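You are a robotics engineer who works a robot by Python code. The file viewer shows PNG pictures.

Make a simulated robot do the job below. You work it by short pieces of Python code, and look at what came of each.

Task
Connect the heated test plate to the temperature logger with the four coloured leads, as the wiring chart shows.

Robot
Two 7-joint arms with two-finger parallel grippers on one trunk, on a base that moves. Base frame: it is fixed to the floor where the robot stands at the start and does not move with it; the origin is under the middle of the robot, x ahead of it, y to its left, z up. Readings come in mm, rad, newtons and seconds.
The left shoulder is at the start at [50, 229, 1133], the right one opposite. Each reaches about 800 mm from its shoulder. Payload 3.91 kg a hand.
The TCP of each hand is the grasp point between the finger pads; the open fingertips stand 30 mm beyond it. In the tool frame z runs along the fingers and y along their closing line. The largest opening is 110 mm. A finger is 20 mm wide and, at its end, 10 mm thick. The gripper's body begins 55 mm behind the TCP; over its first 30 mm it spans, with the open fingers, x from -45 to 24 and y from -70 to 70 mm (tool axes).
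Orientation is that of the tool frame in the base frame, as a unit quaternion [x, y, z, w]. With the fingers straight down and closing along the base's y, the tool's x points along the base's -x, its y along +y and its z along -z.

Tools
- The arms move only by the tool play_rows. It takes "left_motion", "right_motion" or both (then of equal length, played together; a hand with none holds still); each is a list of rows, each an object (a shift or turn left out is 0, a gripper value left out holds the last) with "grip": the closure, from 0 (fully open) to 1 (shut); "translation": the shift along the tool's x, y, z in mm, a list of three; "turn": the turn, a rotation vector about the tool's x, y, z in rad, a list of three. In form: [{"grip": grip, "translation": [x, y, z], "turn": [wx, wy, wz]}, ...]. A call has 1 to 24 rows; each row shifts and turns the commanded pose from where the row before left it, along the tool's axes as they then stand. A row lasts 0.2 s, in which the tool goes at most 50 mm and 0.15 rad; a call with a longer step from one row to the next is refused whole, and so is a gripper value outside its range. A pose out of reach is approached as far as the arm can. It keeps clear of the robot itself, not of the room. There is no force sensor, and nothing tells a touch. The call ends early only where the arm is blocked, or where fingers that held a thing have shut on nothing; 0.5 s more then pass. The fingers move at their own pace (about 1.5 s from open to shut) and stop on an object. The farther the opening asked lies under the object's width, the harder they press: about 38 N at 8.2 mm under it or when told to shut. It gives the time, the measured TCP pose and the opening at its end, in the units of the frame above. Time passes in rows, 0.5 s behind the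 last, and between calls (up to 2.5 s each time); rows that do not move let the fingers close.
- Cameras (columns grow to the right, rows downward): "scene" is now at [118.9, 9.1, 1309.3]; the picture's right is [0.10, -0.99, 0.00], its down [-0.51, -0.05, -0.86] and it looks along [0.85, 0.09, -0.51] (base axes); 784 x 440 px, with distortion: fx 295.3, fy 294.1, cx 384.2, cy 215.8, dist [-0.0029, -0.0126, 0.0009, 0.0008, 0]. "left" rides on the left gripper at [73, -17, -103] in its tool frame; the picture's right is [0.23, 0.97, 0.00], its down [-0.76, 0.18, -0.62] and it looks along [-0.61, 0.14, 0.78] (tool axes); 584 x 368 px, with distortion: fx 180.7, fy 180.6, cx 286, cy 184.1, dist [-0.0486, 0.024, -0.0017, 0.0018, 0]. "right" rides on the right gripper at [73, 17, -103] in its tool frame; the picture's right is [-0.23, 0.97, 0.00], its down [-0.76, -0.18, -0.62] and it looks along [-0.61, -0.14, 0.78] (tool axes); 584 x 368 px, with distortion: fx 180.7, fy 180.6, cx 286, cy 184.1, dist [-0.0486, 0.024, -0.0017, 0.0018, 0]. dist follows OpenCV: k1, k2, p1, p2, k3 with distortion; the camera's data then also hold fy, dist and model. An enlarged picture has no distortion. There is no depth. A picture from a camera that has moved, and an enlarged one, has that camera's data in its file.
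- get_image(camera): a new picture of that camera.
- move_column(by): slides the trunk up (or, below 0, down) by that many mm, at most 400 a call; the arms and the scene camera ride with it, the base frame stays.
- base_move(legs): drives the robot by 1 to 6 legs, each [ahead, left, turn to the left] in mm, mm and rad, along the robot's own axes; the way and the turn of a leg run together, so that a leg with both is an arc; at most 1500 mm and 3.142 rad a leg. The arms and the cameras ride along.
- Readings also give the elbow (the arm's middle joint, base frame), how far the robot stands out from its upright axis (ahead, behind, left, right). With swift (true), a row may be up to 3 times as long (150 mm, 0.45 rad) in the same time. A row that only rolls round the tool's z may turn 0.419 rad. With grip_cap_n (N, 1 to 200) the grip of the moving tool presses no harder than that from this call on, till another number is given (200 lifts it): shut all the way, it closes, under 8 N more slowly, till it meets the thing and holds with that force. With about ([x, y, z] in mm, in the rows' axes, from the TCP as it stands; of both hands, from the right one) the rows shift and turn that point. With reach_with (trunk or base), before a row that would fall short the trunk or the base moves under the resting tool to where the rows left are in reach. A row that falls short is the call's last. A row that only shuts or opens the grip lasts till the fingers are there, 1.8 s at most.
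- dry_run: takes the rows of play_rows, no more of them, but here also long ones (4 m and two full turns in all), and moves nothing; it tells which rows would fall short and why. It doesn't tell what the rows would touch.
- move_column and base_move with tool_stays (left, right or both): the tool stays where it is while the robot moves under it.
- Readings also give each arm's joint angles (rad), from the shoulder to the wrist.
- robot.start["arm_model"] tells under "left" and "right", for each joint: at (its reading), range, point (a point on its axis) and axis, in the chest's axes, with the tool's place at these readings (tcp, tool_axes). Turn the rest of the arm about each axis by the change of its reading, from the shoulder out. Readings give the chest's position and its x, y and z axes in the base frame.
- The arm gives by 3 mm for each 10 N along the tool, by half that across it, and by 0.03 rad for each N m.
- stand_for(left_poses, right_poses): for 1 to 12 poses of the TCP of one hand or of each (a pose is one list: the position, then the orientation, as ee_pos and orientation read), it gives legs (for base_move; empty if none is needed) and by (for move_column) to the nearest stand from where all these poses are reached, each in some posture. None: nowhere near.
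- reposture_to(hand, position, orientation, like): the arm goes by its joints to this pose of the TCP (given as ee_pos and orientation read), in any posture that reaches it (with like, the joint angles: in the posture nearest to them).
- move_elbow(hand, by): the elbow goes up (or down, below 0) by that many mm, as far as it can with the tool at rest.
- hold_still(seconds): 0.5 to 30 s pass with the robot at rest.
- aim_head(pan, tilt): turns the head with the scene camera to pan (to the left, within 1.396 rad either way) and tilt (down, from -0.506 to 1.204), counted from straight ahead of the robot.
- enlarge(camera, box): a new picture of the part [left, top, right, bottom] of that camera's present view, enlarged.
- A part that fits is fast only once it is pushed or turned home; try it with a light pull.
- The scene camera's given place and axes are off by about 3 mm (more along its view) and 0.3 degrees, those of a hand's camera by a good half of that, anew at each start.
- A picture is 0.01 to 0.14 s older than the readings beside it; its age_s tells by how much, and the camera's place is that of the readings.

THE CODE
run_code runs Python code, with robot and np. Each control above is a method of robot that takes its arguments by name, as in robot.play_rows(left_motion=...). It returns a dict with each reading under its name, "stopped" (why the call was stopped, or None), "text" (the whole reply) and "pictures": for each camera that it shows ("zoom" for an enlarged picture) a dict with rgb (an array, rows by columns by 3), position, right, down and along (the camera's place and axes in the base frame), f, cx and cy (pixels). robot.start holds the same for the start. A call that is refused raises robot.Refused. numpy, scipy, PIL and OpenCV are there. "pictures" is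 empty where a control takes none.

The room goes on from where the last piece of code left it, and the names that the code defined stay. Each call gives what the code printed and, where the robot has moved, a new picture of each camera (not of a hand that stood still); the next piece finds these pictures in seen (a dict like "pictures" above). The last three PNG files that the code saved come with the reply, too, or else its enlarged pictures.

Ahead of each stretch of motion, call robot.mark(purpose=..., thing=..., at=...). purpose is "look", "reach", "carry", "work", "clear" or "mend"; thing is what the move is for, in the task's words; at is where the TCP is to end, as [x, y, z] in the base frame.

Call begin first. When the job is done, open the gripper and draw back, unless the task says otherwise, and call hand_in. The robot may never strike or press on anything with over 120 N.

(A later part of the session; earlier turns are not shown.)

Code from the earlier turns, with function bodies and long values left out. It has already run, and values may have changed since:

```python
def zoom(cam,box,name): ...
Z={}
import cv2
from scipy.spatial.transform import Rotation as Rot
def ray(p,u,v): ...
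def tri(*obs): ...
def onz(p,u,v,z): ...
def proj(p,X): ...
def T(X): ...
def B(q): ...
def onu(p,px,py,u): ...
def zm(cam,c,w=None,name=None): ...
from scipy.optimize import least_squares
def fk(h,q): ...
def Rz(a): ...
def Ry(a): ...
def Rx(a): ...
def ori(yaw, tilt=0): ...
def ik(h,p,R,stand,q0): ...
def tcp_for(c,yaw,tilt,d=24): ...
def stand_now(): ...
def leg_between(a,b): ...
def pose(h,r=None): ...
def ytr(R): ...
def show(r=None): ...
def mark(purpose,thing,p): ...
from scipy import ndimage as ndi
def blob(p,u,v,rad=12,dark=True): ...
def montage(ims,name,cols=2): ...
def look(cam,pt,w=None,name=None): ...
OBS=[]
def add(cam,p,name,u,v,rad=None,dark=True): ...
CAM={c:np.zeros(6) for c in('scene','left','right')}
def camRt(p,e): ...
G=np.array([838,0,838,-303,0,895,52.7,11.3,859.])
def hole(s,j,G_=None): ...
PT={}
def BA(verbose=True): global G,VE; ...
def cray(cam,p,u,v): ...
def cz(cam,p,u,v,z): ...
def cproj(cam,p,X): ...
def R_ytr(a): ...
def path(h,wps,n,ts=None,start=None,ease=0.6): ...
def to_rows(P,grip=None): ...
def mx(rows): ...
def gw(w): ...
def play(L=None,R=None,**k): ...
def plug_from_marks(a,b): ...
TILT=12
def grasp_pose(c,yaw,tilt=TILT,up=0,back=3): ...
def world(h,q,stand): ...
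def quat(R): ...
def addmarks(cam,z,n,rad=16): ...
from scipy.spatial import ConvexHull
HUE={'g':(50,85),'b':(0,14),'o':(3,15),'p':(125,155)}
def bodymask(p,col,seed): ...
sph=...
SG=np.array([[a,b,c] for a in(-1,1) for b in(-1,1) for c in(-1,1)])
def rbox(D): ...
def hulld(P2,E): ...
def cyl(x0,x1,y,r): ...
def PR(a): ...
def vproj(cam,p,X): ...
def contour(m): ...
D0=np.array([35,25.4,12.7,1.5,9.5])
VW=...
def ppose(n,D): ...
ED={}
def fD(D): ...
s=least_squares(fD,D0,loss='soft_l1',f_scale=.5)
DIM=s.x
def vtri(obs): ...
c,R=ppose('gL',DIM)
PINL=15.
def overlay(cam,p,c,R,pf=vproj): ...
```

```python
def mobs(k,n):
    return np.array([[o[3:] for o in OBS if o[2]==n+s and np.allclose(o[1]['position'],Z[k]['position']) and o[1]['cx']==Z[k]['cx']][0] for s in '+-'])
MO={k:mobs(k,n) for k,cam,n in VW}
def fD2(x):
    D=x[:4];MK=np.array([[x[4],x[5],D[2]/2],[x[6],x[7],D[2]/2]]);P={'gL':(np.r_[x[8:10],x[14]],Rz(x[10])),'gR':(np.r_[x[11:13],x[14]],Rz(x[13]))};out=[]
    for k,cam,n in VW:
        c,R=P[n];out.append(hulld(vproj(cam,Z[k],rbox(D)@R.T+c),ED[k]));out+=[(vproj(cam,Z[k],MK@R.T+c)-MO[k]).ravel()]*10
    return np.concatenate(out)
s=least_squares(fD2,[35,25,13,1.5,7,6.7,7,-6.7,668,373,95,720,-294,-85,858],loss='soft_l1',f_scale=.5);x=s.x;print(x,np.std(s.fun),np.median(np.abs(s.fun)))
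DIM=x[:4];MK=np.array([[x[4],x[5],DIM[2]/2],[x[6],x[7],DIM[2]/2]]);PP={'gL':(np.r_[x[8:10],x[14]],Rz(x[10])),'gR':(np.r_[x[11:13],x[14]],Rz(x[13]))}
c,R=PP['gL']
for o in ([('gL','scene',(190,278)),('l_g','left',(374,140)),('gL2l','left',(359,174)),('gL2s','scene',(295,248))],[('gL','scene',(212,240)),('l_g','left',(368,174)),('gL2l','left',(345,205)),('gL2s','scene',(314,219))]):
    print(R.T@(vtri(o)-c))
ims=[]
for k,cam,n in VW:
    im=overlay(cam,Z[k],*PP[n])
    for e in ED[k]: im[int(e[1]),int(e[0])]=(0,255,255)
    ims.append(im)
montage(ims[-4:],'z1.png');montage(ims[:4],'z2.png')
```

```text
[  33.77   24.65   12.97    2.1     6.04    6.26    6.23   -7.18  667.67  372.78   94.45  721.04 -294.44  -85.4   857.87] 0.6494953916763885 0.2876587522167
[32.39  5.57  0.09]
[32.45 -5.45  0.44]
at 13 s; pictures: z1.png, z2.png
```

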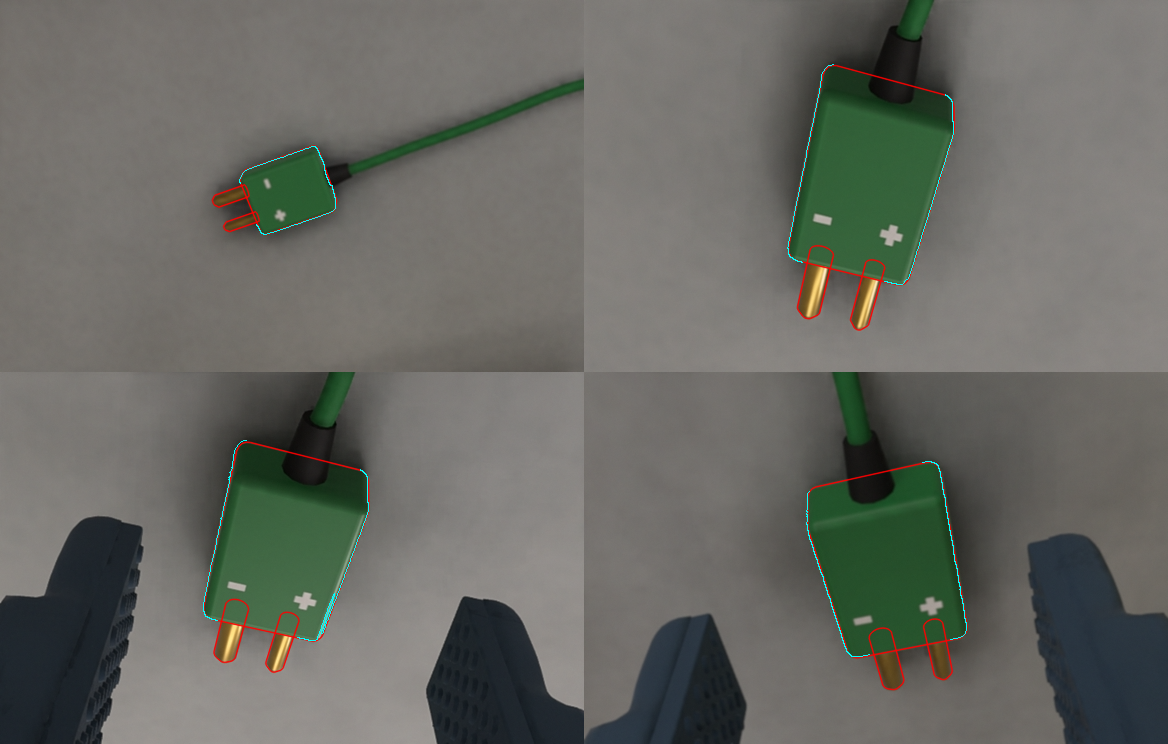

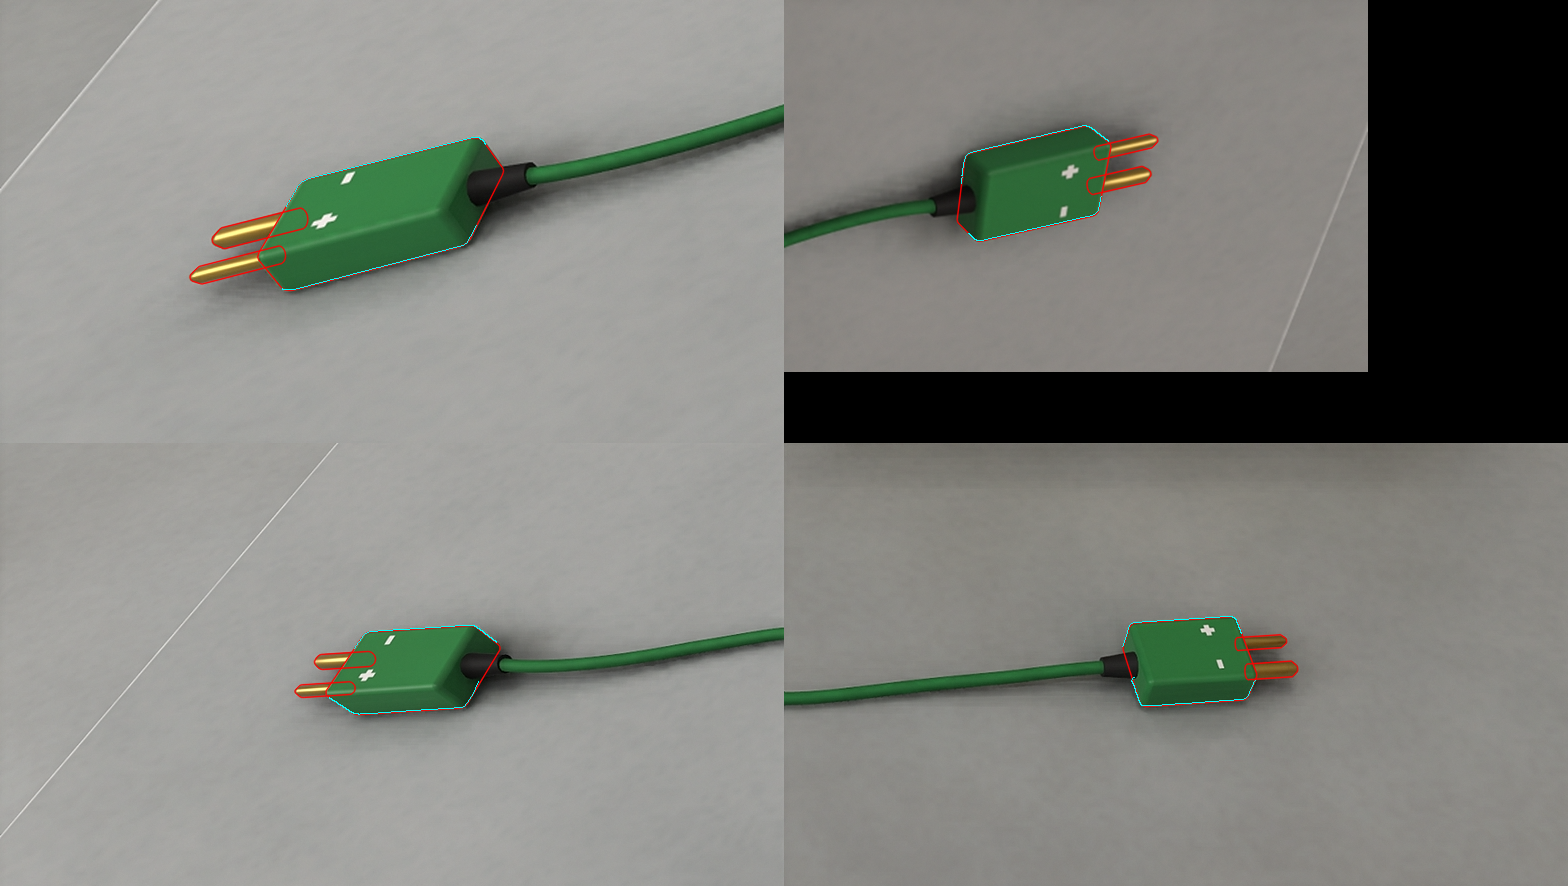

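```python
ZP=857.9;PINL=15.3
gl=grasp_pose(PP['gL'][0],94.45);gr=grasp_pose(PP['gR'][0],-85.4)
mark('reach','green lead, both plugs',gr[0])
play(L=to_rows(path('left',[gl],4))+[{'grip':1.0}],R=to_rows(path('right',[gr],4))+[{'grip':1.0}])
Z['gL5']=look('left',PP['gL'][0]+[0,5,0]);Z['gR5']=look('right',PP['gR'][0]+[0,-5,0])
montage([Z['gL5'],Z['gR5'],overlay('left',Z['gL5'],*PP['gL']),overlay('right',Z['gR5'],*PP['gR'])],'z1.png')
```

```text
t 14.9 stopped None stand [ 270.14 -132.45   -0.26 1132.7 ]
  left [668.47 364.42 882.8 ] [94.44 12.09  0.02] w 24.0 q [ 1.54  1.42 -1.74  1.74 -1.8   1.46 -1.14]
  right [ 720.41 -284.9   885.5 ] [-85.43  11.82   0.25] w 23.8 q [ 1.81  0.49 -2.08  1.76 -1.52  1.33 -0.44]
at 15 s; pictures: scene, right, left, z1.png
```

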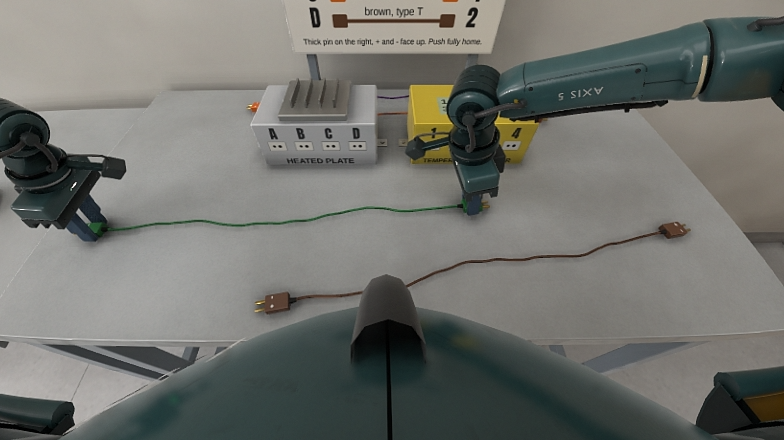

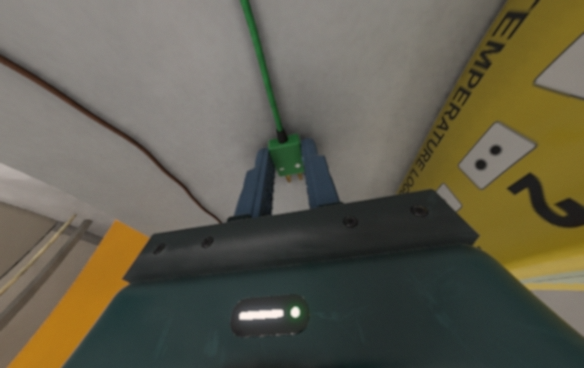

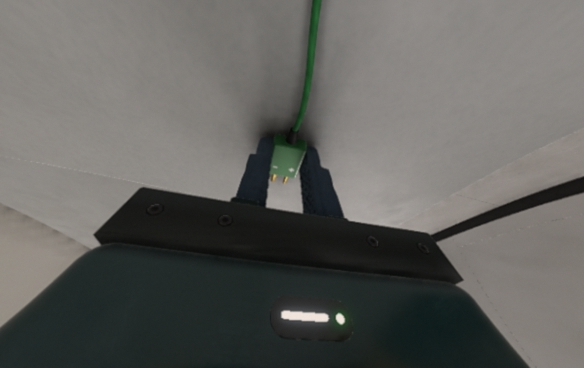

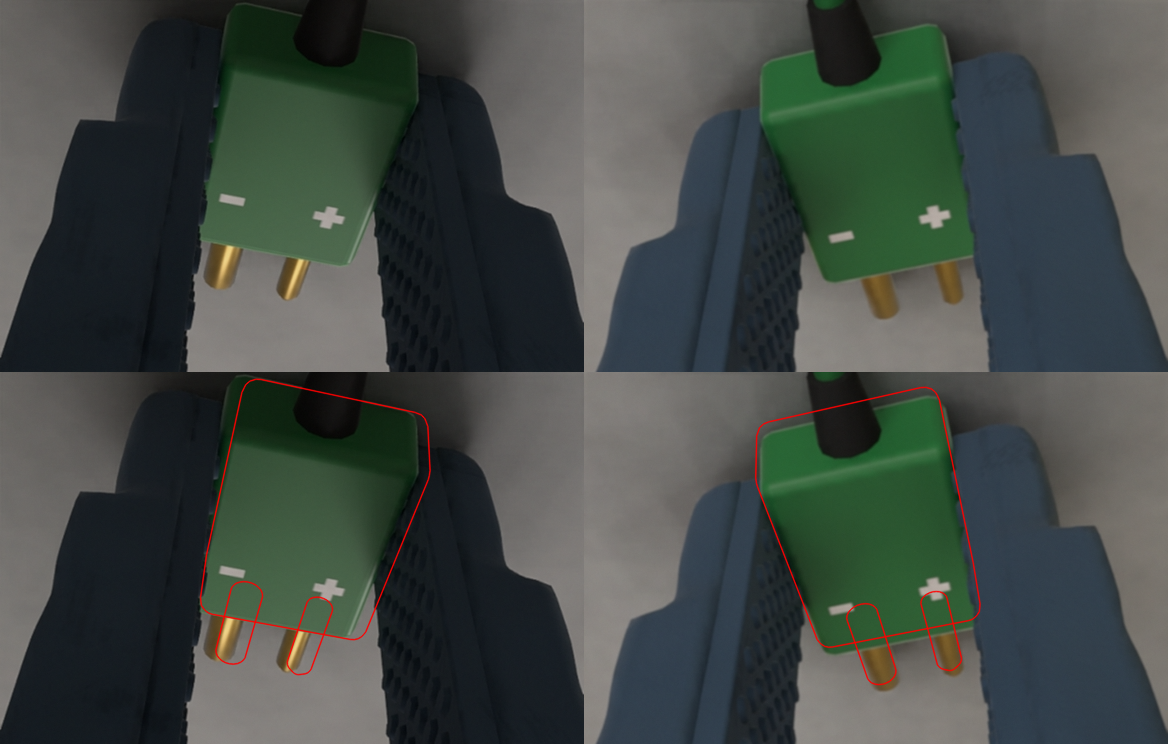

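```python
def sock(s): return (hole(s,0)+hole(s,1))/2
TIP=DIM[0]/2+PINL
def pre(s,gap=10): return grasp_pose(sock(s)-[TIP+gap,0,0],0)
PL=path('left',[grasp_pose((675,355,885),88),grasp_pose((745,150,906),28),pre('A')],17,ts=[0,.17,.68,1])
PRt=path('right',[grasp_pose((722,-294,885),-80),grasp_pose((750,-322,906),-25),pre('3')],17,ts=[0,.17,.68,1])
ll,rr=to_rows(PL),to_rows(PRt);print(mx(ll),mx(rr))
mark('carry','green lead to plate A and logger 3',pre('A')[0])
play(L=ll,R=rr)
Z['A1']=look('left',sock('A')-[22,0,0],w=130);Z['31']=look('right',sock('3')-[22,0,0],w=130)
montage([Z['A1'],Z['31']],'z1.png')
```

```text
(np.float64(39.3), np.float64(0.192)) (np.float64(8.6), np.float64(0.177))
Traceback (most recent call last):
  File "code27", line 9, in <module>
    play(L=ll,R=rr)
    ~~~~^^^^^^^^^^^
  File "code18", line 31, in play
    ST['r']=robot.play_rows(**a,**k);show();return ST['r']['stopped']
            ~~~~~~~~~~~~~~~^^^^^^^^^
Refused: row 7 steps farther than a row can; nothing moved
at 15 s; pictures: scene
```

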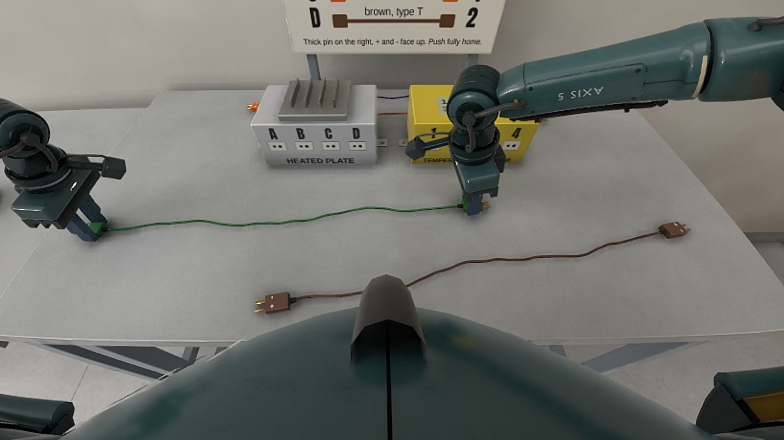

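```python
EST={h:pose(h) for h in('left','right')}
def blend(a,b,k): return a[0]+(b[0]-a[0])*k,a[1]@Rot.from_rotvec(k*Rot.from_matrix(a[1].T@b[1]).as_rotvec()).as_matrix()
EST['left']=blend(gl,pose('left'),.5);EST['right']=blend(gr,pose('right'),.5)
def plan(L=None,R=None,ts=None,tsR=None,nmin=3,vmax=42,ease=.6,gL=None,gR=None):
    for n in range(nmin,80):
        o={}
        if L: o['L']=to_rows(path('left',L,n,ts,EST['left'],ease),gL)
        if R: o['R']=to_rows(path('right',R,n,tsR or ts,EST['right'],ease),gR)
        if all(mx(v)[0]<=vmax and mx(v)[1]<=.148 for v in o.values()): return o
def run(o,k=.3,**kw):
    st=play(**o,**kw)
    for key,h in(('L','left'),('R','right')):
        p,R=EST[h]
        for r_ in o.get(key) or []:
            p=p+R@np.array(r_.get('translation',[0,0,0]),float);R=R@Rot.from_rotvec(r_.get('turn',[0,0,0])).as_matrix()
        if o.get(key):
            d=pose(h)[0]-p;print('  ',h,'reading-aim',d)
            EST[h]=pose(h) if st else blend((p,R),pose(h),k)
    return st
o=plan([grasp_pose((675,355,885),85),grasp_pose((745,160,906),32),pre('A')],[grasp_pose((722,-294,885),-77),grasp_pose((750,-322,906),-29),pre('3')],ts=[0,.17,.68,1]);print(len(o['L']))
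mark('carry','green lead to plate A and logger 3',pre('A')[0])
run(o)
Z['A1']=look('left',sock('A')-[22,0,0],w=130);Z['31']=look('right',sock('3')-[22,0,0],w=130)
montage([Z['A1'],Z['31']],'z1.png')
```

```text
19
t 19.2 stopped None stand [ 270.14 -132.45   -0.26 1132.2 ]
  left [784.42  74.34 927.2 ] [-0.15 11.98 -0.04] w 24.0 q [ 1.63  0.79 -1.71  1.73 -1.72  1.35 -2.18]
  right [ 785.99 -329.12  928.7 ] [ 0.18 11.89  0.06] w 23.8 q [ 1.86  0.7  -2.02  1.71 -1.56  1.17 -2.15]
   left reading-aim [ 0.3   1.26 -0.1 ]
   right reading-aim [1.22 1.49 1.4 ]
at 19 s; pictures: scene, right, left, z1.png
```

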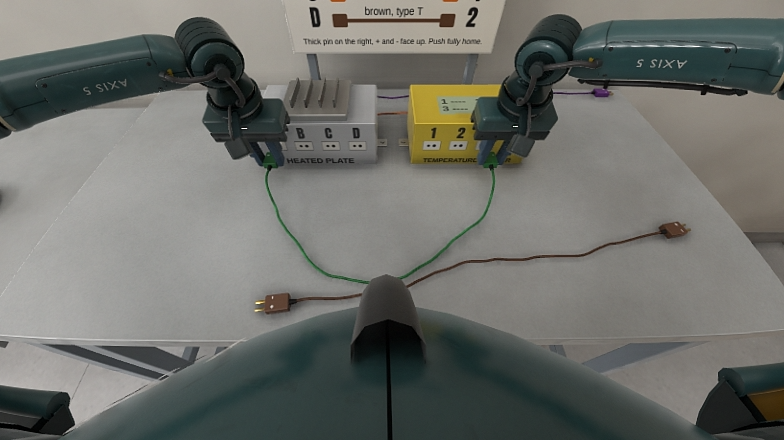

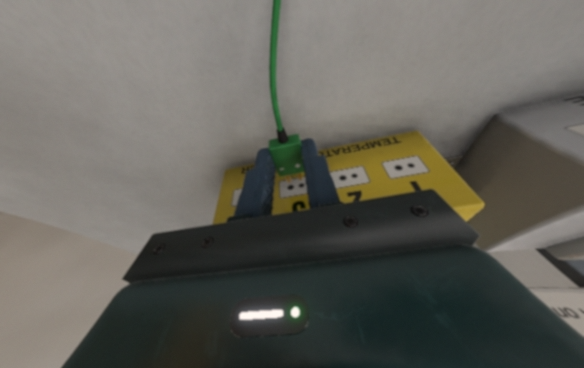

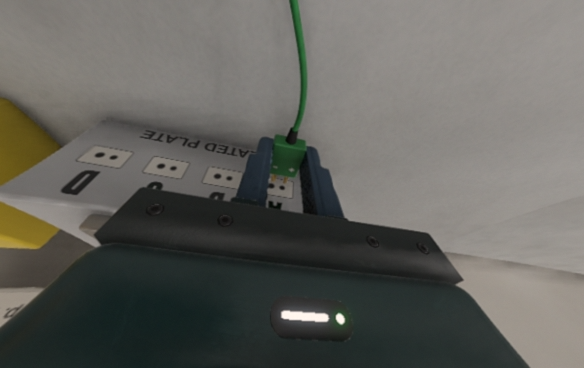

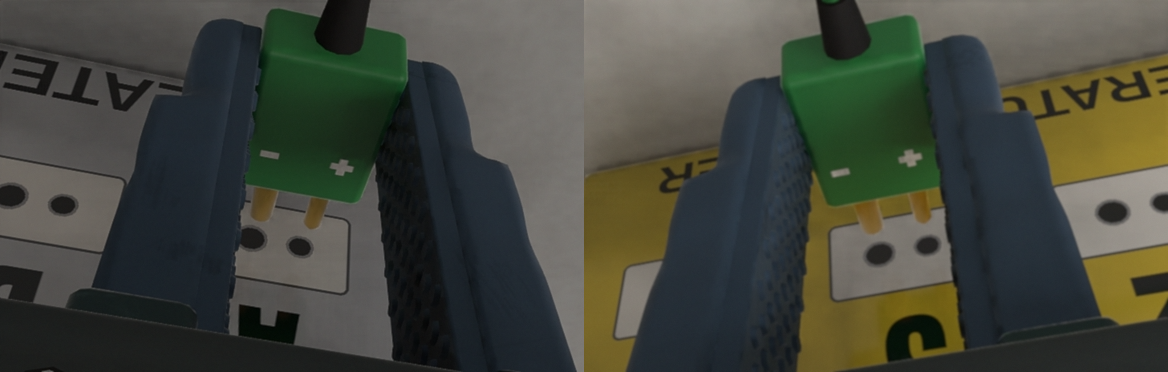

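```python
G[6]=52.0;G[7]=11.1
def eproj(cam,p,X,e):
    R,t=camRt(p,CAM[cam]+e);q=(np.array(X,float)-t)@R;return np.stack([p['cx']+p['f']*q[...,0]/q[...,2],p['cy']+p['f']*q[...,1]/q[...,2]],-1)
def fit_view(h,holes,keep=True):
    ob=[];zs={}
    for s,j in holes:
        if s not in zs: zs[s]=look(h,sock(s))
        z=zs[s];u,v=cproj(h,z,hole(s,j));sp=np.linalg.norm(np.diff(cproj(h,z,[hole(s,0),hole(s,1)]),axis=0))
        u,v=blob(z,u,v,rad=sp*.36);u,v=blob(z,u,v,rad=sp*.27);ob.append((z,(s,j),u,v))
    f=lambda e:np.r_[np.concatenate([eproj(h,z,hole(*n),e)-[u,v] for z,n,u,v in ob])/.4,e/[3,3,3,.003,.003,.003]]
    r_=least_squares(f,np.zeros(6),x_scale='jac',loss='soft_l1',f_scale=2);e=r_.x
    print(h,'view err',e*[1,1,1,57.3,57.3,57.3],'res px',.4*r_.fun[:-6])
    VE[(h,tuple(z['position']))]=e
    if keep:
        for z,n,u,v in ob: add(h,z,n,u,v)
    return zs
def pinpts(j):
    x=DIM[0]/2;y=5.55*(1-2*j);r=(2,2.4)[j];return np.r_[cyl(x,x+PINL-2,y,r),cyl(x,x+PINL,y,r*.4)]
def fit_plug(h,z,col,c0,a0,sig,held=True,pins=True):
    c,a=np.array(c0,float),np.array(a0,float);x0=np.r_[c,a];x=x0.copy()
    pr=lambda X,x:vproj(h,z,X@PR(x[3:]).T+x[:3])
    m=bodymask(z,col,pr(np.array([-4,0,6.5]),x));sc=np.linalg.norm(np.diff(pr(MK,x),axis=0))/13.4
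    g=ndi.gaussian_filter(z['rgb'].min(2).astype(float),.7);me=ndi.binary_erosion(m,iterations=max(2,int(sc)))
    lo=np.median(g[me]);hi=np.percentile(g[me],99.6);lab,n=ndi.label((g>(lo+hi)/2)&me)
    ar=ndi.sum(lab>0,lab,range(1,n+1));cen=np.array(ndi.center_of_mass(lab>0,lab,range(1,n+1)))[:,::-1];cen=cen[ar>1.2*sc*sc]
    mo=np.array([cen[np.argmin(np.linalg.norm(cen-q,axis=1))] for q in pr(MK,x)])
    x=least_squares(lambda x:np.r_[(pr(MK,x)-mo).ravel(),(x-x0)/np.minimum(sig,[3,3,.5,3,.3,.3])],x).x
    E0=contour(m)
    hsv=cv2.cvtColor(cv2.GaussianBlur(z['rgb'],(0,0),.6),cv2.COLOR_RGB2HSV);pm=(hsv[...,0]>=12)&(hsv[...,0]<=30)&(hsv[...,1]>95)&~m;P0=contour(pm)
    for tol in(1.2,.5):
        keep=(np.abs(hulld(pr(rbox(DIM),x),E0))<tol*sc+.5)&(hulld(pr(cyl(-17,-60,0,5.5),x),E0)>0)
        if held:
            for sy in(1,-1): keep&=hulld(pr(np.array([[a_,sy*b_,c_] for a_ in(-14,16) for b_ in(10.8,20) for c_ in(-4,12)]),x),E0)>0
        E=E0[keep]
        PE=[P0[(np.abs(hulld(pr(pinpts(j),x),P0))<tol*sc*.7)&(hulld(pr(rbox(DIM),x),P0)>sc*.7)] if pins else P0[:0] for j in(0,1)]
        f=lambda x:np.r_[(pr(MK,x)-mo).ravel()/.3,hulld(pr(rbox(DIM),x),E)/3,hulld(pr(pinpts(0),x),PE[0])/5,hulld(pr(pinpts(1),x),PE[1])/5,(x-x0)/sig]
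        r_=least_squares(f,x,diff_step=None,x_scale=1.0);x=r_.x
    sd=np.sqrt(np.diag(np.linalg.inv(r_.jac.T@r_.jac)))
    print(h,'plug',x,'sd',sd,'marks res',(pr(MK,x)-mo).ravel(),'edge rms %.2f'%np.std(hulld(pr(rbox(DIM),x),E)),len(E),len(PE[0]),len(PE[1]))
    im=overlay(h,z,x[:3],PR(x[3:]))
    for e in np.r_[E,PE[0],PE[1],mo]: im[int(e[1]),int(e[0])]=(0,255,255)
    return x,im
INH={}
def tool_from_view(h,z):
    # tool pose corrected by the fitted view error
    R0_,t0=camRt(z,CAM[h]);R1_,t1=camRt(z,CAM[h]+VE.get((h,tuple(z['position'])),0));dR=R1_@R0_.T;p,R=pose(h)
    return t1+dR@(p-t0),dR@R
def held_plug(h,col,tilt=TILT):
    p,R=pose(h);z=look(h,p+R@[-6,0,27],w=110);p,R=tool_from_view(h,z)
    a=ytr(R)-[0,tilt,0];c=p+R[:,2]*26.5+PR(a)@[3,0,0]
    x,im=fit_plug(h,z,col,c,a,np.array([3,3,1.5,.7,2,.5]))
    INH[h]=(R.T@(x[:3]-p),R.T@PR(x[3:]));print('   in hand',INH[h][0],'tip',x[:3]+PR(x[3:])@[TIP,0,0])
    return x,im,(p,R)
def both(s): return [(c,j) for c in s for j in(0,1)]
fit_view('left',[('A',0)]+both('BCD'));fit_view('right',both('123'))
xl,i1,tl=held_plug('left','g');xr,i2,tr=held_plug('right','g');print(sock('A'),sock('3'));print(tl[0]-EST['left'][0],tr[0]-EST['right'][0])
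montage([i1,i2],'z1.png')
```

```text
left view err [ 0.8  -0.01 -1.12  0.02 -0.08 -0.03] res px [-0.13  0.07  0.24 -0.06  0.01 -0.21 -0.05  0.22 -0.02  0.03 -0.13  0.05  0.09 -0.09]
right view err [-1.24 -0.53 -1.64  0.01  0.01  0.03] res px [ 0.14  0.14 -0.13  0.06 -0.03 -0.16 -0.01 -0.25  0.02  0.15  0.01  0.06]
left plug [793.05  73.49 903.42   0.14  -1.43  -0.24] sd [0.2  0.04 0.22 0.17 0.28 0.25] marks res [ 0.11 -0.4  -0.15 -0.27] edge rms 0.49 294 56 69
   in hand [-4.37 -1.19 25.89] tip [825.23  73.57 902.62]
right plug [ 793.45 -329.63  902.51   -0.31   -2.71   -0.25] sd [0.22 0.05 0.25 0.19 0.32 0.27] marks res [ 0.04 -0.28  0.02 -0.38] edge rms 0.53 290 36 34
   in hand [-3.61  0.29 28.1 ] tip [ 825.6  -329.8   900.98]
[834.81  73.15 901.38] [ 835.46 -330.63  901.38]
[-0.8   1.32  0.57] [-1.    0.18  1.55]
at 19 s; pictures: z1.png
```

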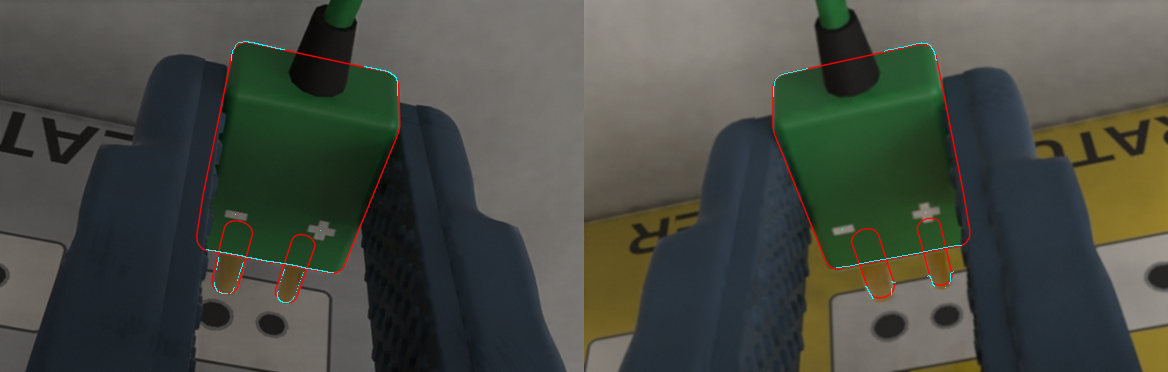

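```python
for k,h,n,y in [('gL4','left','gL',94.45),('gL5','left','gL',94.45),('gR4','right','gR',-85.4),('gR5','right','gR',-85.4)]:
    for pins in(True,False):
        print(k,pins,end=' ');x,_=fit_plug(h,Z[k],'g',PP[n][0],[y,0,0],np.array([3,3,1.5,.7,2,.5]),pins=pins)
    R,t=camRt(Z[k],CAM[h]+VE.get((h,tuple(Z[k]['position'])),0));q=(np.r_[MK,[[TIP,0,0]]]@PR(x[3:]).T+x[:3]-t)@R;print('  ',(1000*q[:,:2]/q[:,2:]).ravel(),q[:,2])
for h,x,k in(('left',xl,'A1'),('right',xr,'31')):
    R,t=camRt(Z[k],CAM[h]+VE.get((h,tuple(Z[k]['position'])),0));q=(np.r_[MK,[[TIP,0,0]]]@PR(x[3:]).T+x[:3]-t)@R;print('  ',(1000*q[:,:2]/q[:,2:]).ravel(),q[:,2])
    fit_plug(h,Z[k],'g',x[:3],[0,0,0],np.array([3,3,1.5,.7,2,.5]),pins=False)
montage([look('scene',sock('A')-[25,0,0]),look('scene',sock('3')-[25,0,0])],'z1.png')
```

```text
gL4 True left plug [667.82 372.17 858.61  94.71  -0.8    0.05] sd [0.07 0.24 0.32 0.17 0.39 0.29] marks res [ 0.15 -0.29 -0.38 -0.13] edge rms 0.73 249 84 94
gL4 False left plug [667.82 372.16 858.62  94.73  -0.75   0.09] sd [0.07 0.26 0.34 0.33 0.52 0.43] marks res [ 0.17 -0.28 -0.38 -0.14] edge rms 0.73 249 0 0
   [  17.48 -188.75  -61.67 -205.41  -47.25 -116.1 ] [166.81 164.9  189.92]
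gL5 True left plug [669.79 371.33 859.68  94.29  -1.26   0.29] sd [0.04 0.16 0.18 0.13 0.23 0.21] marks res [ 0.2  -0.2  -0.51 -0.25] edge rms 0.90 379 76 89
gL5 False left plug [669.79 371.26 859.76  94.45  -1.44   0.48] sd [0.05 0.18 0.2  0.26 0.3  0.34] marks res [ 0.26 -0.11 -0.52 -0.23] edge rms 0.88 379 0 0
   [ 29.63 -78.85 -60.76 -95.53 -41.14 -13.06] [146.46 144.82 169.89]
gR4 True right plug [ 721.08 -293.79  858.73  -85.41   -1.15    0.01] sd [0.04 0.26 0.33 0.19 0.38 0.3 ] marks res [ 0.09 -0.23 -0.16 -0.16] edge rms 0.52 242 69 84
gR4 False right plug [ 721.09 -293.71  858.82  -85.35   -1.32    0.08] sd [0.05 0.28 0.35 0.33 0.51 0.42] marks res [ 0.13 -0.2  -0.16 -0.14] edge rms 0.52 242 0 0
   [  69.25 -193.92   -9.78 -177.34   55.4  -108.12] [165.17 167.15 190.32]
gR5 True right plug [ 721.58 -294.76  859.41  -85.18   -1.31   -0.26] sd [0.03 0.18 0.2  0.14 0.24 0.22] marks res [ 0.28 -0.52 -0.43 -0.34] edge rms 0.62 340 72 94
gR5 False right plug [ 721.59 -294.56  859.63  -85.13   -1.81   -0.16] sd [0.03 0.2  0.22 0.27 0.32 0.35] marks res [ 0.4  -0.39 -0.44 -0.24] edge rms 0.59 339 0 0
   [  64.37 -102.56  -22.83  -83.87   51.7   -21.67] [148.79 150.83 173.93]
   [ 30.08 -78.93 -59.69 -94.95 -40.47 -12.99] [147.57 145.88 170.95]
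left plug [792.82  73.45 903.68   0.33  -1.98  -0.05] sd [0.27 0.06 0.3  0.33 0.44 0.39] marks res [ 0.06 -0.24 -0.07 -0.07] edge rms 0.41 250 0 0
   [  63.57 -102.25  -23.54  -84.41   49.3   -24.29] [149.33 151.3  174.67]
right plug [ 793.19 -329.58  902.81   -0.29   -3.44   -0.14] sd [0.29 0.06 0.32 0.33 0.45 0.39] marks res [ 0.07 -0.19  0.04 -0.31] edge rms 0.53 243 0 0
at 19 s; pictures: z1.png
```

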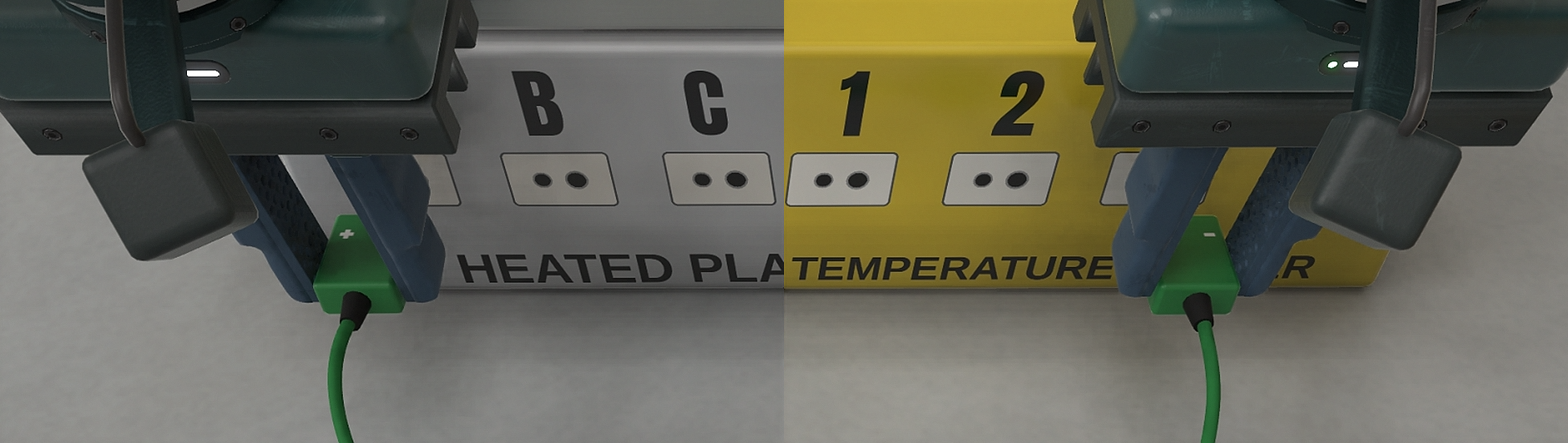

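```python
def edge_refine(z,E,P2,sc):
    # move each edge point to the strongest colour gradient along the model's normal
    eq=ConvexHull(P2).equations;d=E@eq[:,:2].T+eq[:,2];n=eq[d.argmax(1),:2];t=np.arange(-3,3.01,.25)
    im=ndi.gaussian_filter(z['rgb'].astype(float),(1,1,0));Q=E[:,None]+n[:,None]*t[None,:,None]
    pr_=np.stack([ndi.map_coordinates(im[...,c],[Q[...,1],Q[...,0]],order=3) for c in range(3)],-1)
    g=np.linalg.norm(np.gradient(pr_,axis=1),axis=2);return E+n*t[g.argmax(1)][:,None]
def fD3(x):
    D=x[:4];MK_=np.array([[x[4],x[5],D[2]/2+x[15]],[x[6],x[7],D[2]/2+x[15]]]);P={'gL':(np.r_[x[8:10],x[14]],Rz(x[10])),'gR':(np.r_[x[11:13],x[14]],Rz(x[13]))};out=[]
    for k,cam,n in VW:
        c,R=P[n];w=1 if k in('gL3','gL4','gR4') else .5
        out.append(w*hulld(vproj(cam,Z[k],rbox(D)@R.T+c),ED[k]));out+=[(vproj(cam,Z[k],MK_@R.T+c)-MO[k]).ravel()]*30
    return np.concatenate(out)
s=least_squares(fD3,[34,25,13,1.5,6,6.3,6,-7,668,373,94.5,721,-294,-85.4,858,.2],loss='soft_l1',f_scale=.5);x=s.x;print(x,np.std(s.fun),np.median(np.abs(s.fun)))
DIM=x[:4];MK=np.array([[x[4],x[5],DIM[2]/2+x[15]],[x[6],x[7],DIM[2]/2+x[15]]]);PP={'gL':(np.r_[x[8:10],x[14]],Rz(x[10])),'gR':(np.r_[x[11:13],x[14]],Rz(x[13]))}
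TIP=DIM[0]/2+PINL
for k,h,n,y in [('gL3','left','gL',94.45),('gL4','left','gL',94.45),('gL5','left','gL',94.45),('gR4','right','gR',-85.4),('gR5','right','gR',-85.4)]:
    for sp in(2,.2):
        print(k,sp,end=' ');x,_=fit_plug(h,Z[k],'g',PP[n][0],[y,0,0],np.array([3,3,1.5,.7,sp,.5]))
for h,x,k in(('left',xl,'A1'),('right',xr,'31')):
    for sp in (2,.2): fit_plug(h,Z[k],'g',x[:3],[0,0,0],np.array([3,3,1.5,.7,sp,.5]))
```

```text
[  33.68   24.64   12.83    1.96    5.87    6.28    6.05   -7.14  667.68  372.78   94.44  721.03 -294.47  -85.43  857.86    0.4 ] 0.5289565808611878 0.14467095612415903
gL3 2 left plug [667.7  372.86 857.69  94.47  -0.29  -0.12] sd [0.06 0.19 0.35 0.15 0.39 0.29] marks res [-0.06 -0.08 -0.07  0.03] edge rms 0.64 253 135 137
gL3 0.2 left plug [667.7  372.9  857.61  94.46  -0.06  -0.13] sd [0.06 0.17 0.33 0.14 0.18 0.29] marks res [-0.05 -0.15 -0.04 -0.04] edge rms 0.63 254 134 136
gL4 2 left plug [667.81 372.4  858.26  94.69  -0.31   0.13] sd [0.07 0.23 0.31 0.17 0.38 0.29] marks res [ 0.17 -0.15 -0.29 -0.06] edge rms 0.67 251 82 94
gL4 0.2 left plug [667.79 372.49 858.14  94.68  -0.07   0.13] sd [0.06 0.2  0.26 0.17 0.18 0.29] marks res [ 0.16 -0.22 -0.25 -0.12] edge rms 0.67 250 82 94
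gL5 2 left plug [669.74 371.71 859.19  94.22  -0.62   0.33] sd [0.04 0.15 0.17 0.13 0.22 0.21] marks res [ 0.15  0.1  -0.31 -0.04] edge rms 0.89 380 78 88
gL5 0.2 left plug [669.7  371.88 859.    94.21  -0.25   0.33] sd [0.04 0.13 0.15 0.13 0.15 0.21] marks res [ 0.13 -0.07 -0.19 -0.18] edge rms 0.90 380 75 85
gR4 2 right plug [ 721.07 -294.06  858.33  -85.4    -0.62    0.01] sd [0.04 0.25 0.32 0.18 0.38 0.29] marks res [ 0.06 -0.12 -0.11 -0.07] edge rms 0.50 242 73 86
gR4 0.2 right plug [ 721.06 -294.25  858.08  -85.37   -0.13    0.03] sd [0.04 0.21 0.26 0.18 0.18 0.3 ] marks res [-0.02 -0.25 -0.08 -0.2 ] edge rms 0.51 243 70 82
gR5 2 right plug [ 721.56 -295.12  858.94  -85.15   -0.7    -0.22] sd [0.03 0.17 0.19 0.14 0.24 0.22] marks res [ 0.2  -0.26 -0.32 -0.13] edge rms 0.53 338 72 94
gR5 0.2 right plug [ 721.55 -295.33  858.7   -85.13   -0.28   -0.22] sd [0.03 0.15 0.16 0.14 0.15 0.22] marks res [ 0.07 -0.45 -0.29 -0.32] edge rms 0.58 338 68 92
left plug [793.33  73.47 903.03   0.07  -0.95  -0.21] sd [0.24 0.05 0.26 0.21 0.33 0.29] marks res [-0.06 -0.12  0.08  0.03] edge rms 0.37 250 47 60
left plug [793.65  73.52 902.66   0.12  -0.23  -0.13] sd [0.2  0.05 0.21 0.21 0.17 0.3 ] marks res [-0.07 -0.32  0.25 -0.17] edge rms 0.44 249 46 56
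right plug [ 793.87 -329.67  901.97   -0.3    -2.08   -0.17] sd [0.27 0.06 0.29 0.23 0.38 0.31] marks res [-0.11 -0.09  0.17 -0.25] edge rms 0.42 243 37 29
right plug [ 794.63 -329.78  901.12   -0.21   -0.36   -0.17] sd [0.21 0.05 0.23 0.22 0.17 0.3 ] marks res [-0.42 -0.51  0.29 -0.65] edge rms 0.67 244 48 46
at 19 s; pictures: none, as the robot has not moved
```

```python
def held_plug(h,col,tilt=TILT,sp=.3,pins=True):
    p,R=pose(h);z=look(h,p+R@[-6,0,27],w=110);p,R=tool_from_view(h,z)
    a=ytr(R)-[0,tilt,0];c=p+R[:,2]*26.5+PR(a)@[3,0,0]
    x,im=fit_plug(h,z,col,c,a,np.array([3,3,1.5,.7,sp,.5]),pins=pins)
    INH[h]=(R.T@(x[:3]-p),R.T@PR(x[3:]));print('   in hand',INH[h][0],'tip',x[:3]+PR(x[3:])@[TIP,0,0],'face',x[:3]+PR(x[3:])@[DIM[0]/2,0,0])
    return x,im,z
def sh(h,d): return EST[h][0]+np.array(d,float),EST[h][1]
o=plan([sh('left',[5,-.4,-1.1]),sh('left',[8.3,-.4,-1.1])],[sh('right',[5,-.8,.4]),sh('right',[8.1,-.8,.4])],nmin=3)
mark('carry','green lead to plate A and logger 3',sh('left',[8.3,-.4,-1.1])[0])
run(o)
fit_view('left',both('BCD'));fit_view('right',both('12'))
xl,i1,z1=held_plug('left','g');xr,i2,z2=held_plug('right','g');print(sock('A'),sock('3'))
montage([z1,z2,i1,i2],'z1.png')
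```

```text
t 20.2 stopped None stand [ 270.14 -132.45   -0.26 1132.2 ]
  left [793.01  71.24 927.6 ] [-0.15 11.98 -0.04] w 24.0 q [ 1.62  0.77 -1.71  1.69 -1.71  1.34 -2.2 ]
  right [ 794.57 -330.35  927.9 ] [ 0.19 11.87 -0.05] w 23.8 q [ 1.85  0.69 -2.02  1.68 -1.55  1.17 -2.18]
   left reading-aim [ 0.5  -1.82  1.43]
   right reading-aim [ 1.33  0.61 -0.22]
left view err [-0.31  0.36 -0.24 -0.01 -0.01  0.07] res px [ 0.08 -0.03 -0.1  -0.12  0.03  0.18  0.01  0.16 -0.12 -0.03  0.1  -0.14]
right view err [-0.85  0.14 -0.28  0.01  0.    0.1 ] res px [ 0.08  0.08 -0.07 -0.01 -0.04 -0.01  0.03 -0.07]
left plug [801.66  71.82 902.62   0.16  -0.31  -0.08] sd [0.17 0.04 0.19 0.17 0.21 0.25] marks res [-0.03 -0.27  0.12 -0.21] edge rms 0.53 297 62 56
   in hand [-3.05  0.89 26.66] tip [833.8   71.91 902.45] face [818.5   71.86 902.53]
right plug [ 801.97 -331.19  900.33   -0.34   -0.71   -0.26] sd [0.18 0.04 0.2  0.16 0.22 0.24] marks res [-0.23 -0.29  0.2  -0.44] edge rms 0.54 288 74 62
   in hand [-1.85 -0.07 28.78] tip [ 834.11 -331.38  899.93] face [ 818.81 -331.29  900.12]
[834.81  73.15 901.38] [ 835.46 -330.63  901.38]
at 20 s; pictures: scene, right, left, z1.png
```

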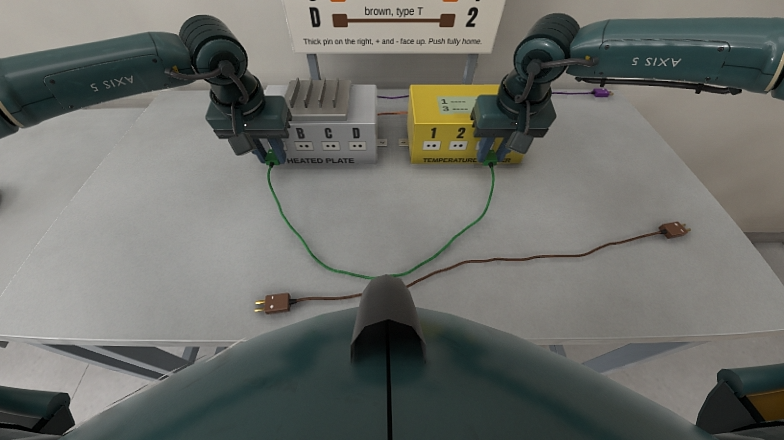

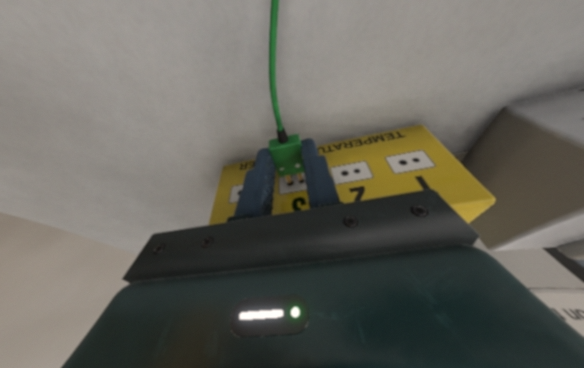

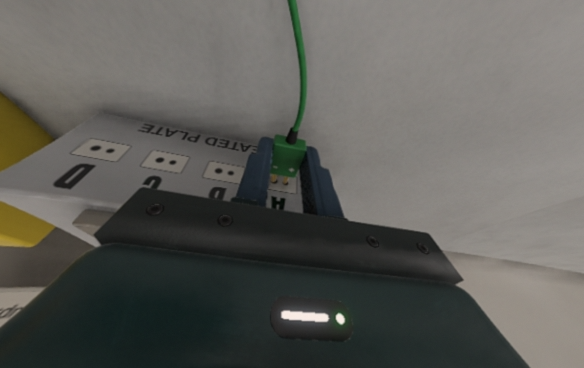

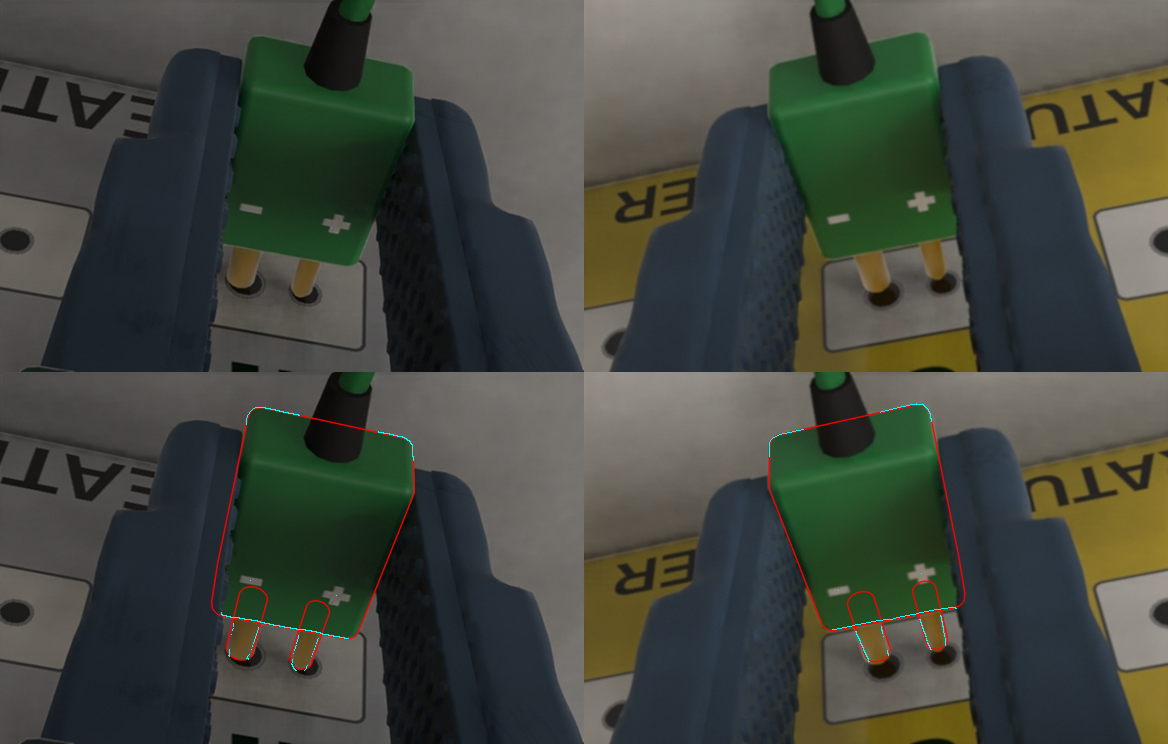

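```python
def steps(h,ds):
    P=[EST[h]]+[sh(h,d) for d in ds];return to_rows(P)
def tip(x): return x[:3]+PR(x[3:])@[TIP,0,0]
dl=sock('A')-tip(xl);dr=sock('3')-tip(xr);print(dl,dr)
def feed(d,depths,k=1): return [[min(d[0]*.3,d[0]),k*d[1],k*d[2]]]+[[d[0]+e,k*d[1],k*d[2]] for e in depths]
mark('work','green plugs into A and 3',sh('left',dl+[15,0,0])[0])
run({'L':steps('left',feed(dl,[0,2,5])),'R':steps('right',feed(dr,[0,2,5]))},k=.1)
fit_view('left',both('BCD'),False);fit_view('right',both('12'),False)
xl,i1,z1=held_plug('left','g',sp=1,pins=False);xr,i2,z2=held_plug('right','g',sp=1,pins=False);print(sock('A'),sock('3'))
montage([z1,z2,i1,i2],'z1.png')
```

```text
[ 1.    1.24 -1.07] [1.36 0.74 1.44]
t 21.5 stopped None stand [ 270.05 -132.41   -0.26 1132.1 ]
  left [797.69  73.48 926.6 ] [-0.04 11.87 -0.03] w 24.0 q [ 1.62  0.76 -1.7   1.66 -1.71  1.34 -2.21]
  right [ 798.21 -330.83  929.3 ] [ 0.07 11.65  0.01] w 23.8 q [ 1.84  0.68 -2.01  1.65 -1.54  1.17 -2.2 ]
   left reading-aim [-0.97 -0.28  1.07]
   right reading-aim [-1.78 -0.79 -0.2 ]
left view err [ 0.46 -0.81 -0.64 -0.    0.08 -0.03] res px [ 0.07  0.03  0.04 -0.02 -0.13 -0.02 -0.09 -0.07  0.1   0.13 -0.   -0.06]
right view err [-1.07 -1.31 -0.96  0.03  0.    0.09] res px [ 0.05  0.08 -0.02 -0.04 -0.08  0.11  0.05 -0.16]
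left plug [805.95  73.1  902.14   0.32  -1.22   0.07] sd [0.2  0.05 0.23 0.3  0.34 0.38] marks res [ 0.05 -0.19 -0.01 -0.02] edge rms 0.49 298 0 0
   in hand [-4.2  -0.75 25.63] tip [838.08  73.28 901.46] face [822.78  73.19 901.79]
right plug [ 807.29 -330.21  901.85   -0.23   -1.65   -0.12] sd [0.22 0.05 0.24 0.3  0.35 0.38] marks res [ 0.14 -0.1   0.03 -0.23] edge rms 0.50 296 0 0
   in hand [-5.23  1.22 28.61] tip [ 839.42 -330.34  900.93] face [ 824.12 -330.28  901.37]
[834.81  73.15 901.38] [ 835.46 -330.63  901.38]
at 21 s; pictures: scene, right, left, z1.png
```

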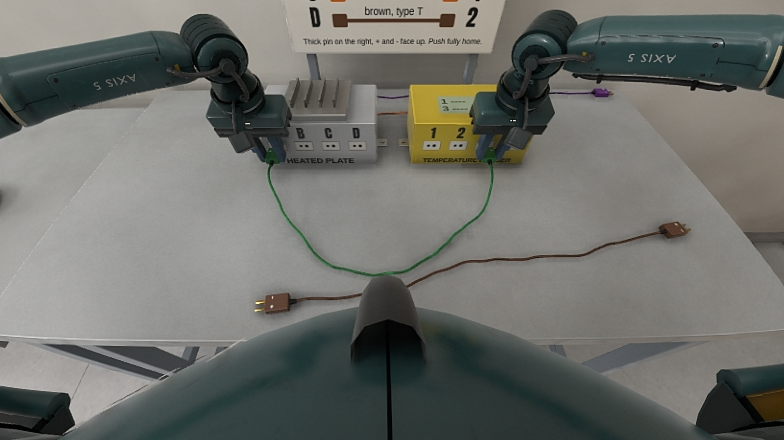

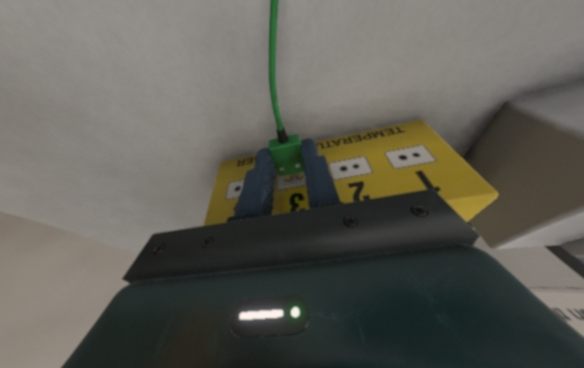

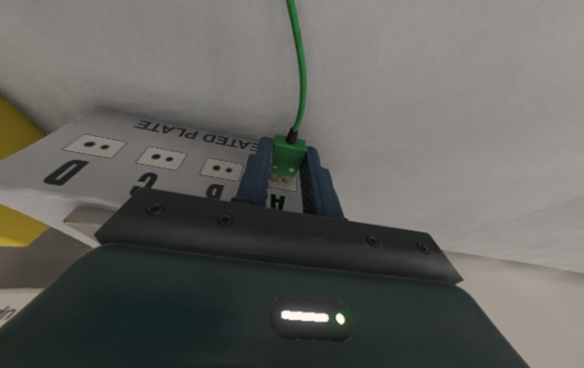

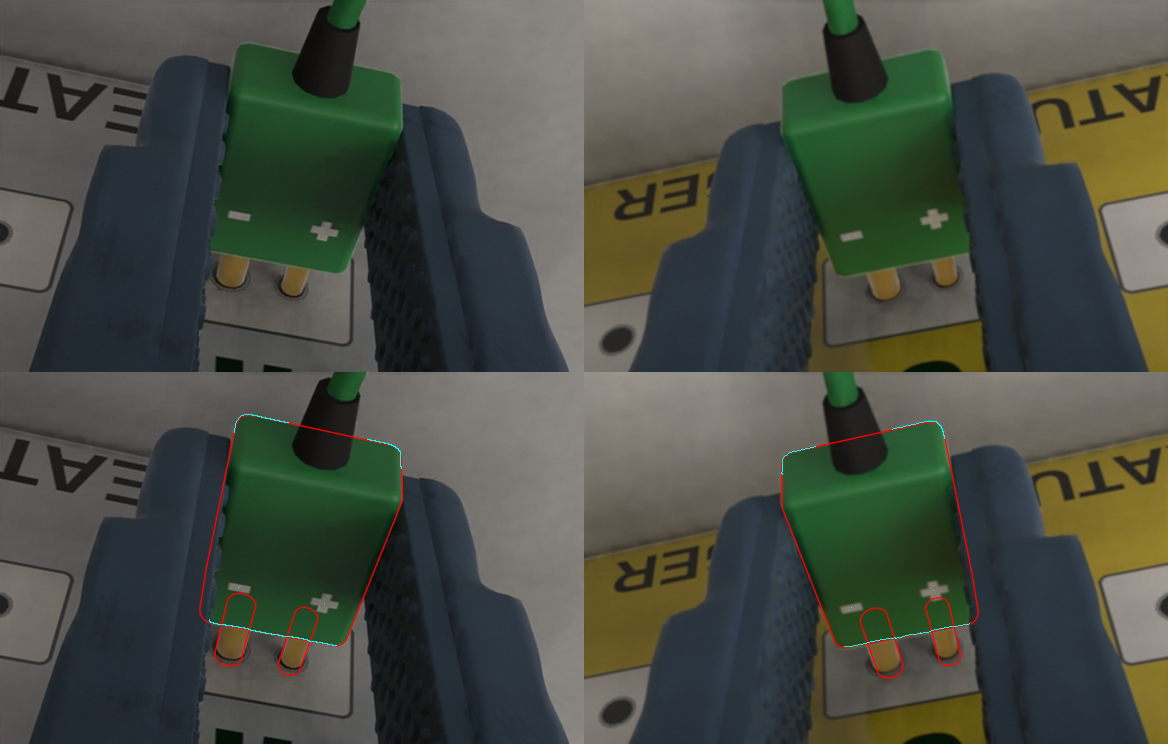

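```python
mark('work','green plugs home in A and 3',sh('left',[14,0,0])[0])
run({'L':steps('left',[[e,0,0] for e in(3,6.5,10,12.5,14)]),'R':steps('right',[[e,0,0] for e in(3,6.5,10,12.3,13.6)])},k=0)
fit_view('left',both('BCD'),False);fit_view('right',both('12'),False)
xl,i1,z1=held_plug('left','g',sp=.5,pins=False);xr,i2,z2=held_plug('right','g',sp=.5,pins=False);print(sock('A'),sock('3'))
montage([z1,z2,i1,i2],'z1.png');look('scene',(900,-303,951),name='z2.png');
```

```text
t 22.9 stopped None stand [ 270.14 -132.45   -0.26 1132.5 ]
  left [808.7   73.21 927.1 ] [-0.17 11.61 -0.08] w 24.0 q [ 1.62  0.73 -1.7   1.6  -1.7   1.34 -2.25]
  right [ 809.98 -330.89  928.7 ] [ 0.06 11.14 -0.11] w 23.8 q [ 1.83  0.65 -2.    1.58 -1.51  1.18 -2.24]
   left reading-aim [-3.86 -0.51  1.46]
   right reading-aim [-3.44 -0.77 -0.78]
left view err [ 1.08  0.48  0.3  -0.01 -0.04  0.08] res px [ 0.01  0.04 -0.05 -0.12  0.01  0.12  0.07  0.04 -0.04  0.11  0.01 -0.19]
right view err [-1.02  0.11 -0.89  0.01 -0.01  0.1 ] res px [ 0.03  0.04 -0.01  0.03 -0.02  0.03 -0.   -0.1 ]
left plug [817.13  73.14 901.89   0.05  -0.97  -0.12] sd [0.19 0.05 0.21 0.3  0.29 0.38] marks res [-0.06 -0.09  0.17 -0.02] edge rms 0.49 302 0 0
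   in hand [-2.85 -1.13 26.46] tip [849.27  73.17 901.34] face [833.97  73.16 901.6 ]
right plug [ 847.39 -343.24  871.72   37.2    15.87   32.96] sd [0.93 0.19 0.96 0.39 0.37 0.32] marks res [ 13.78  -6.11 -13.61   5.78] edge rms 10.56 37 0 0
   in hand [-26.41 -11.41  63.89] tip [ 872.02 -324.55  880.51] face [ 860.29 -333.44  876.33]
[834.81  73.15 901.38] [ 835.46 -330.63  901.38]
at 23 s; pictures: scene, right, left, z1.png, z2.png
```

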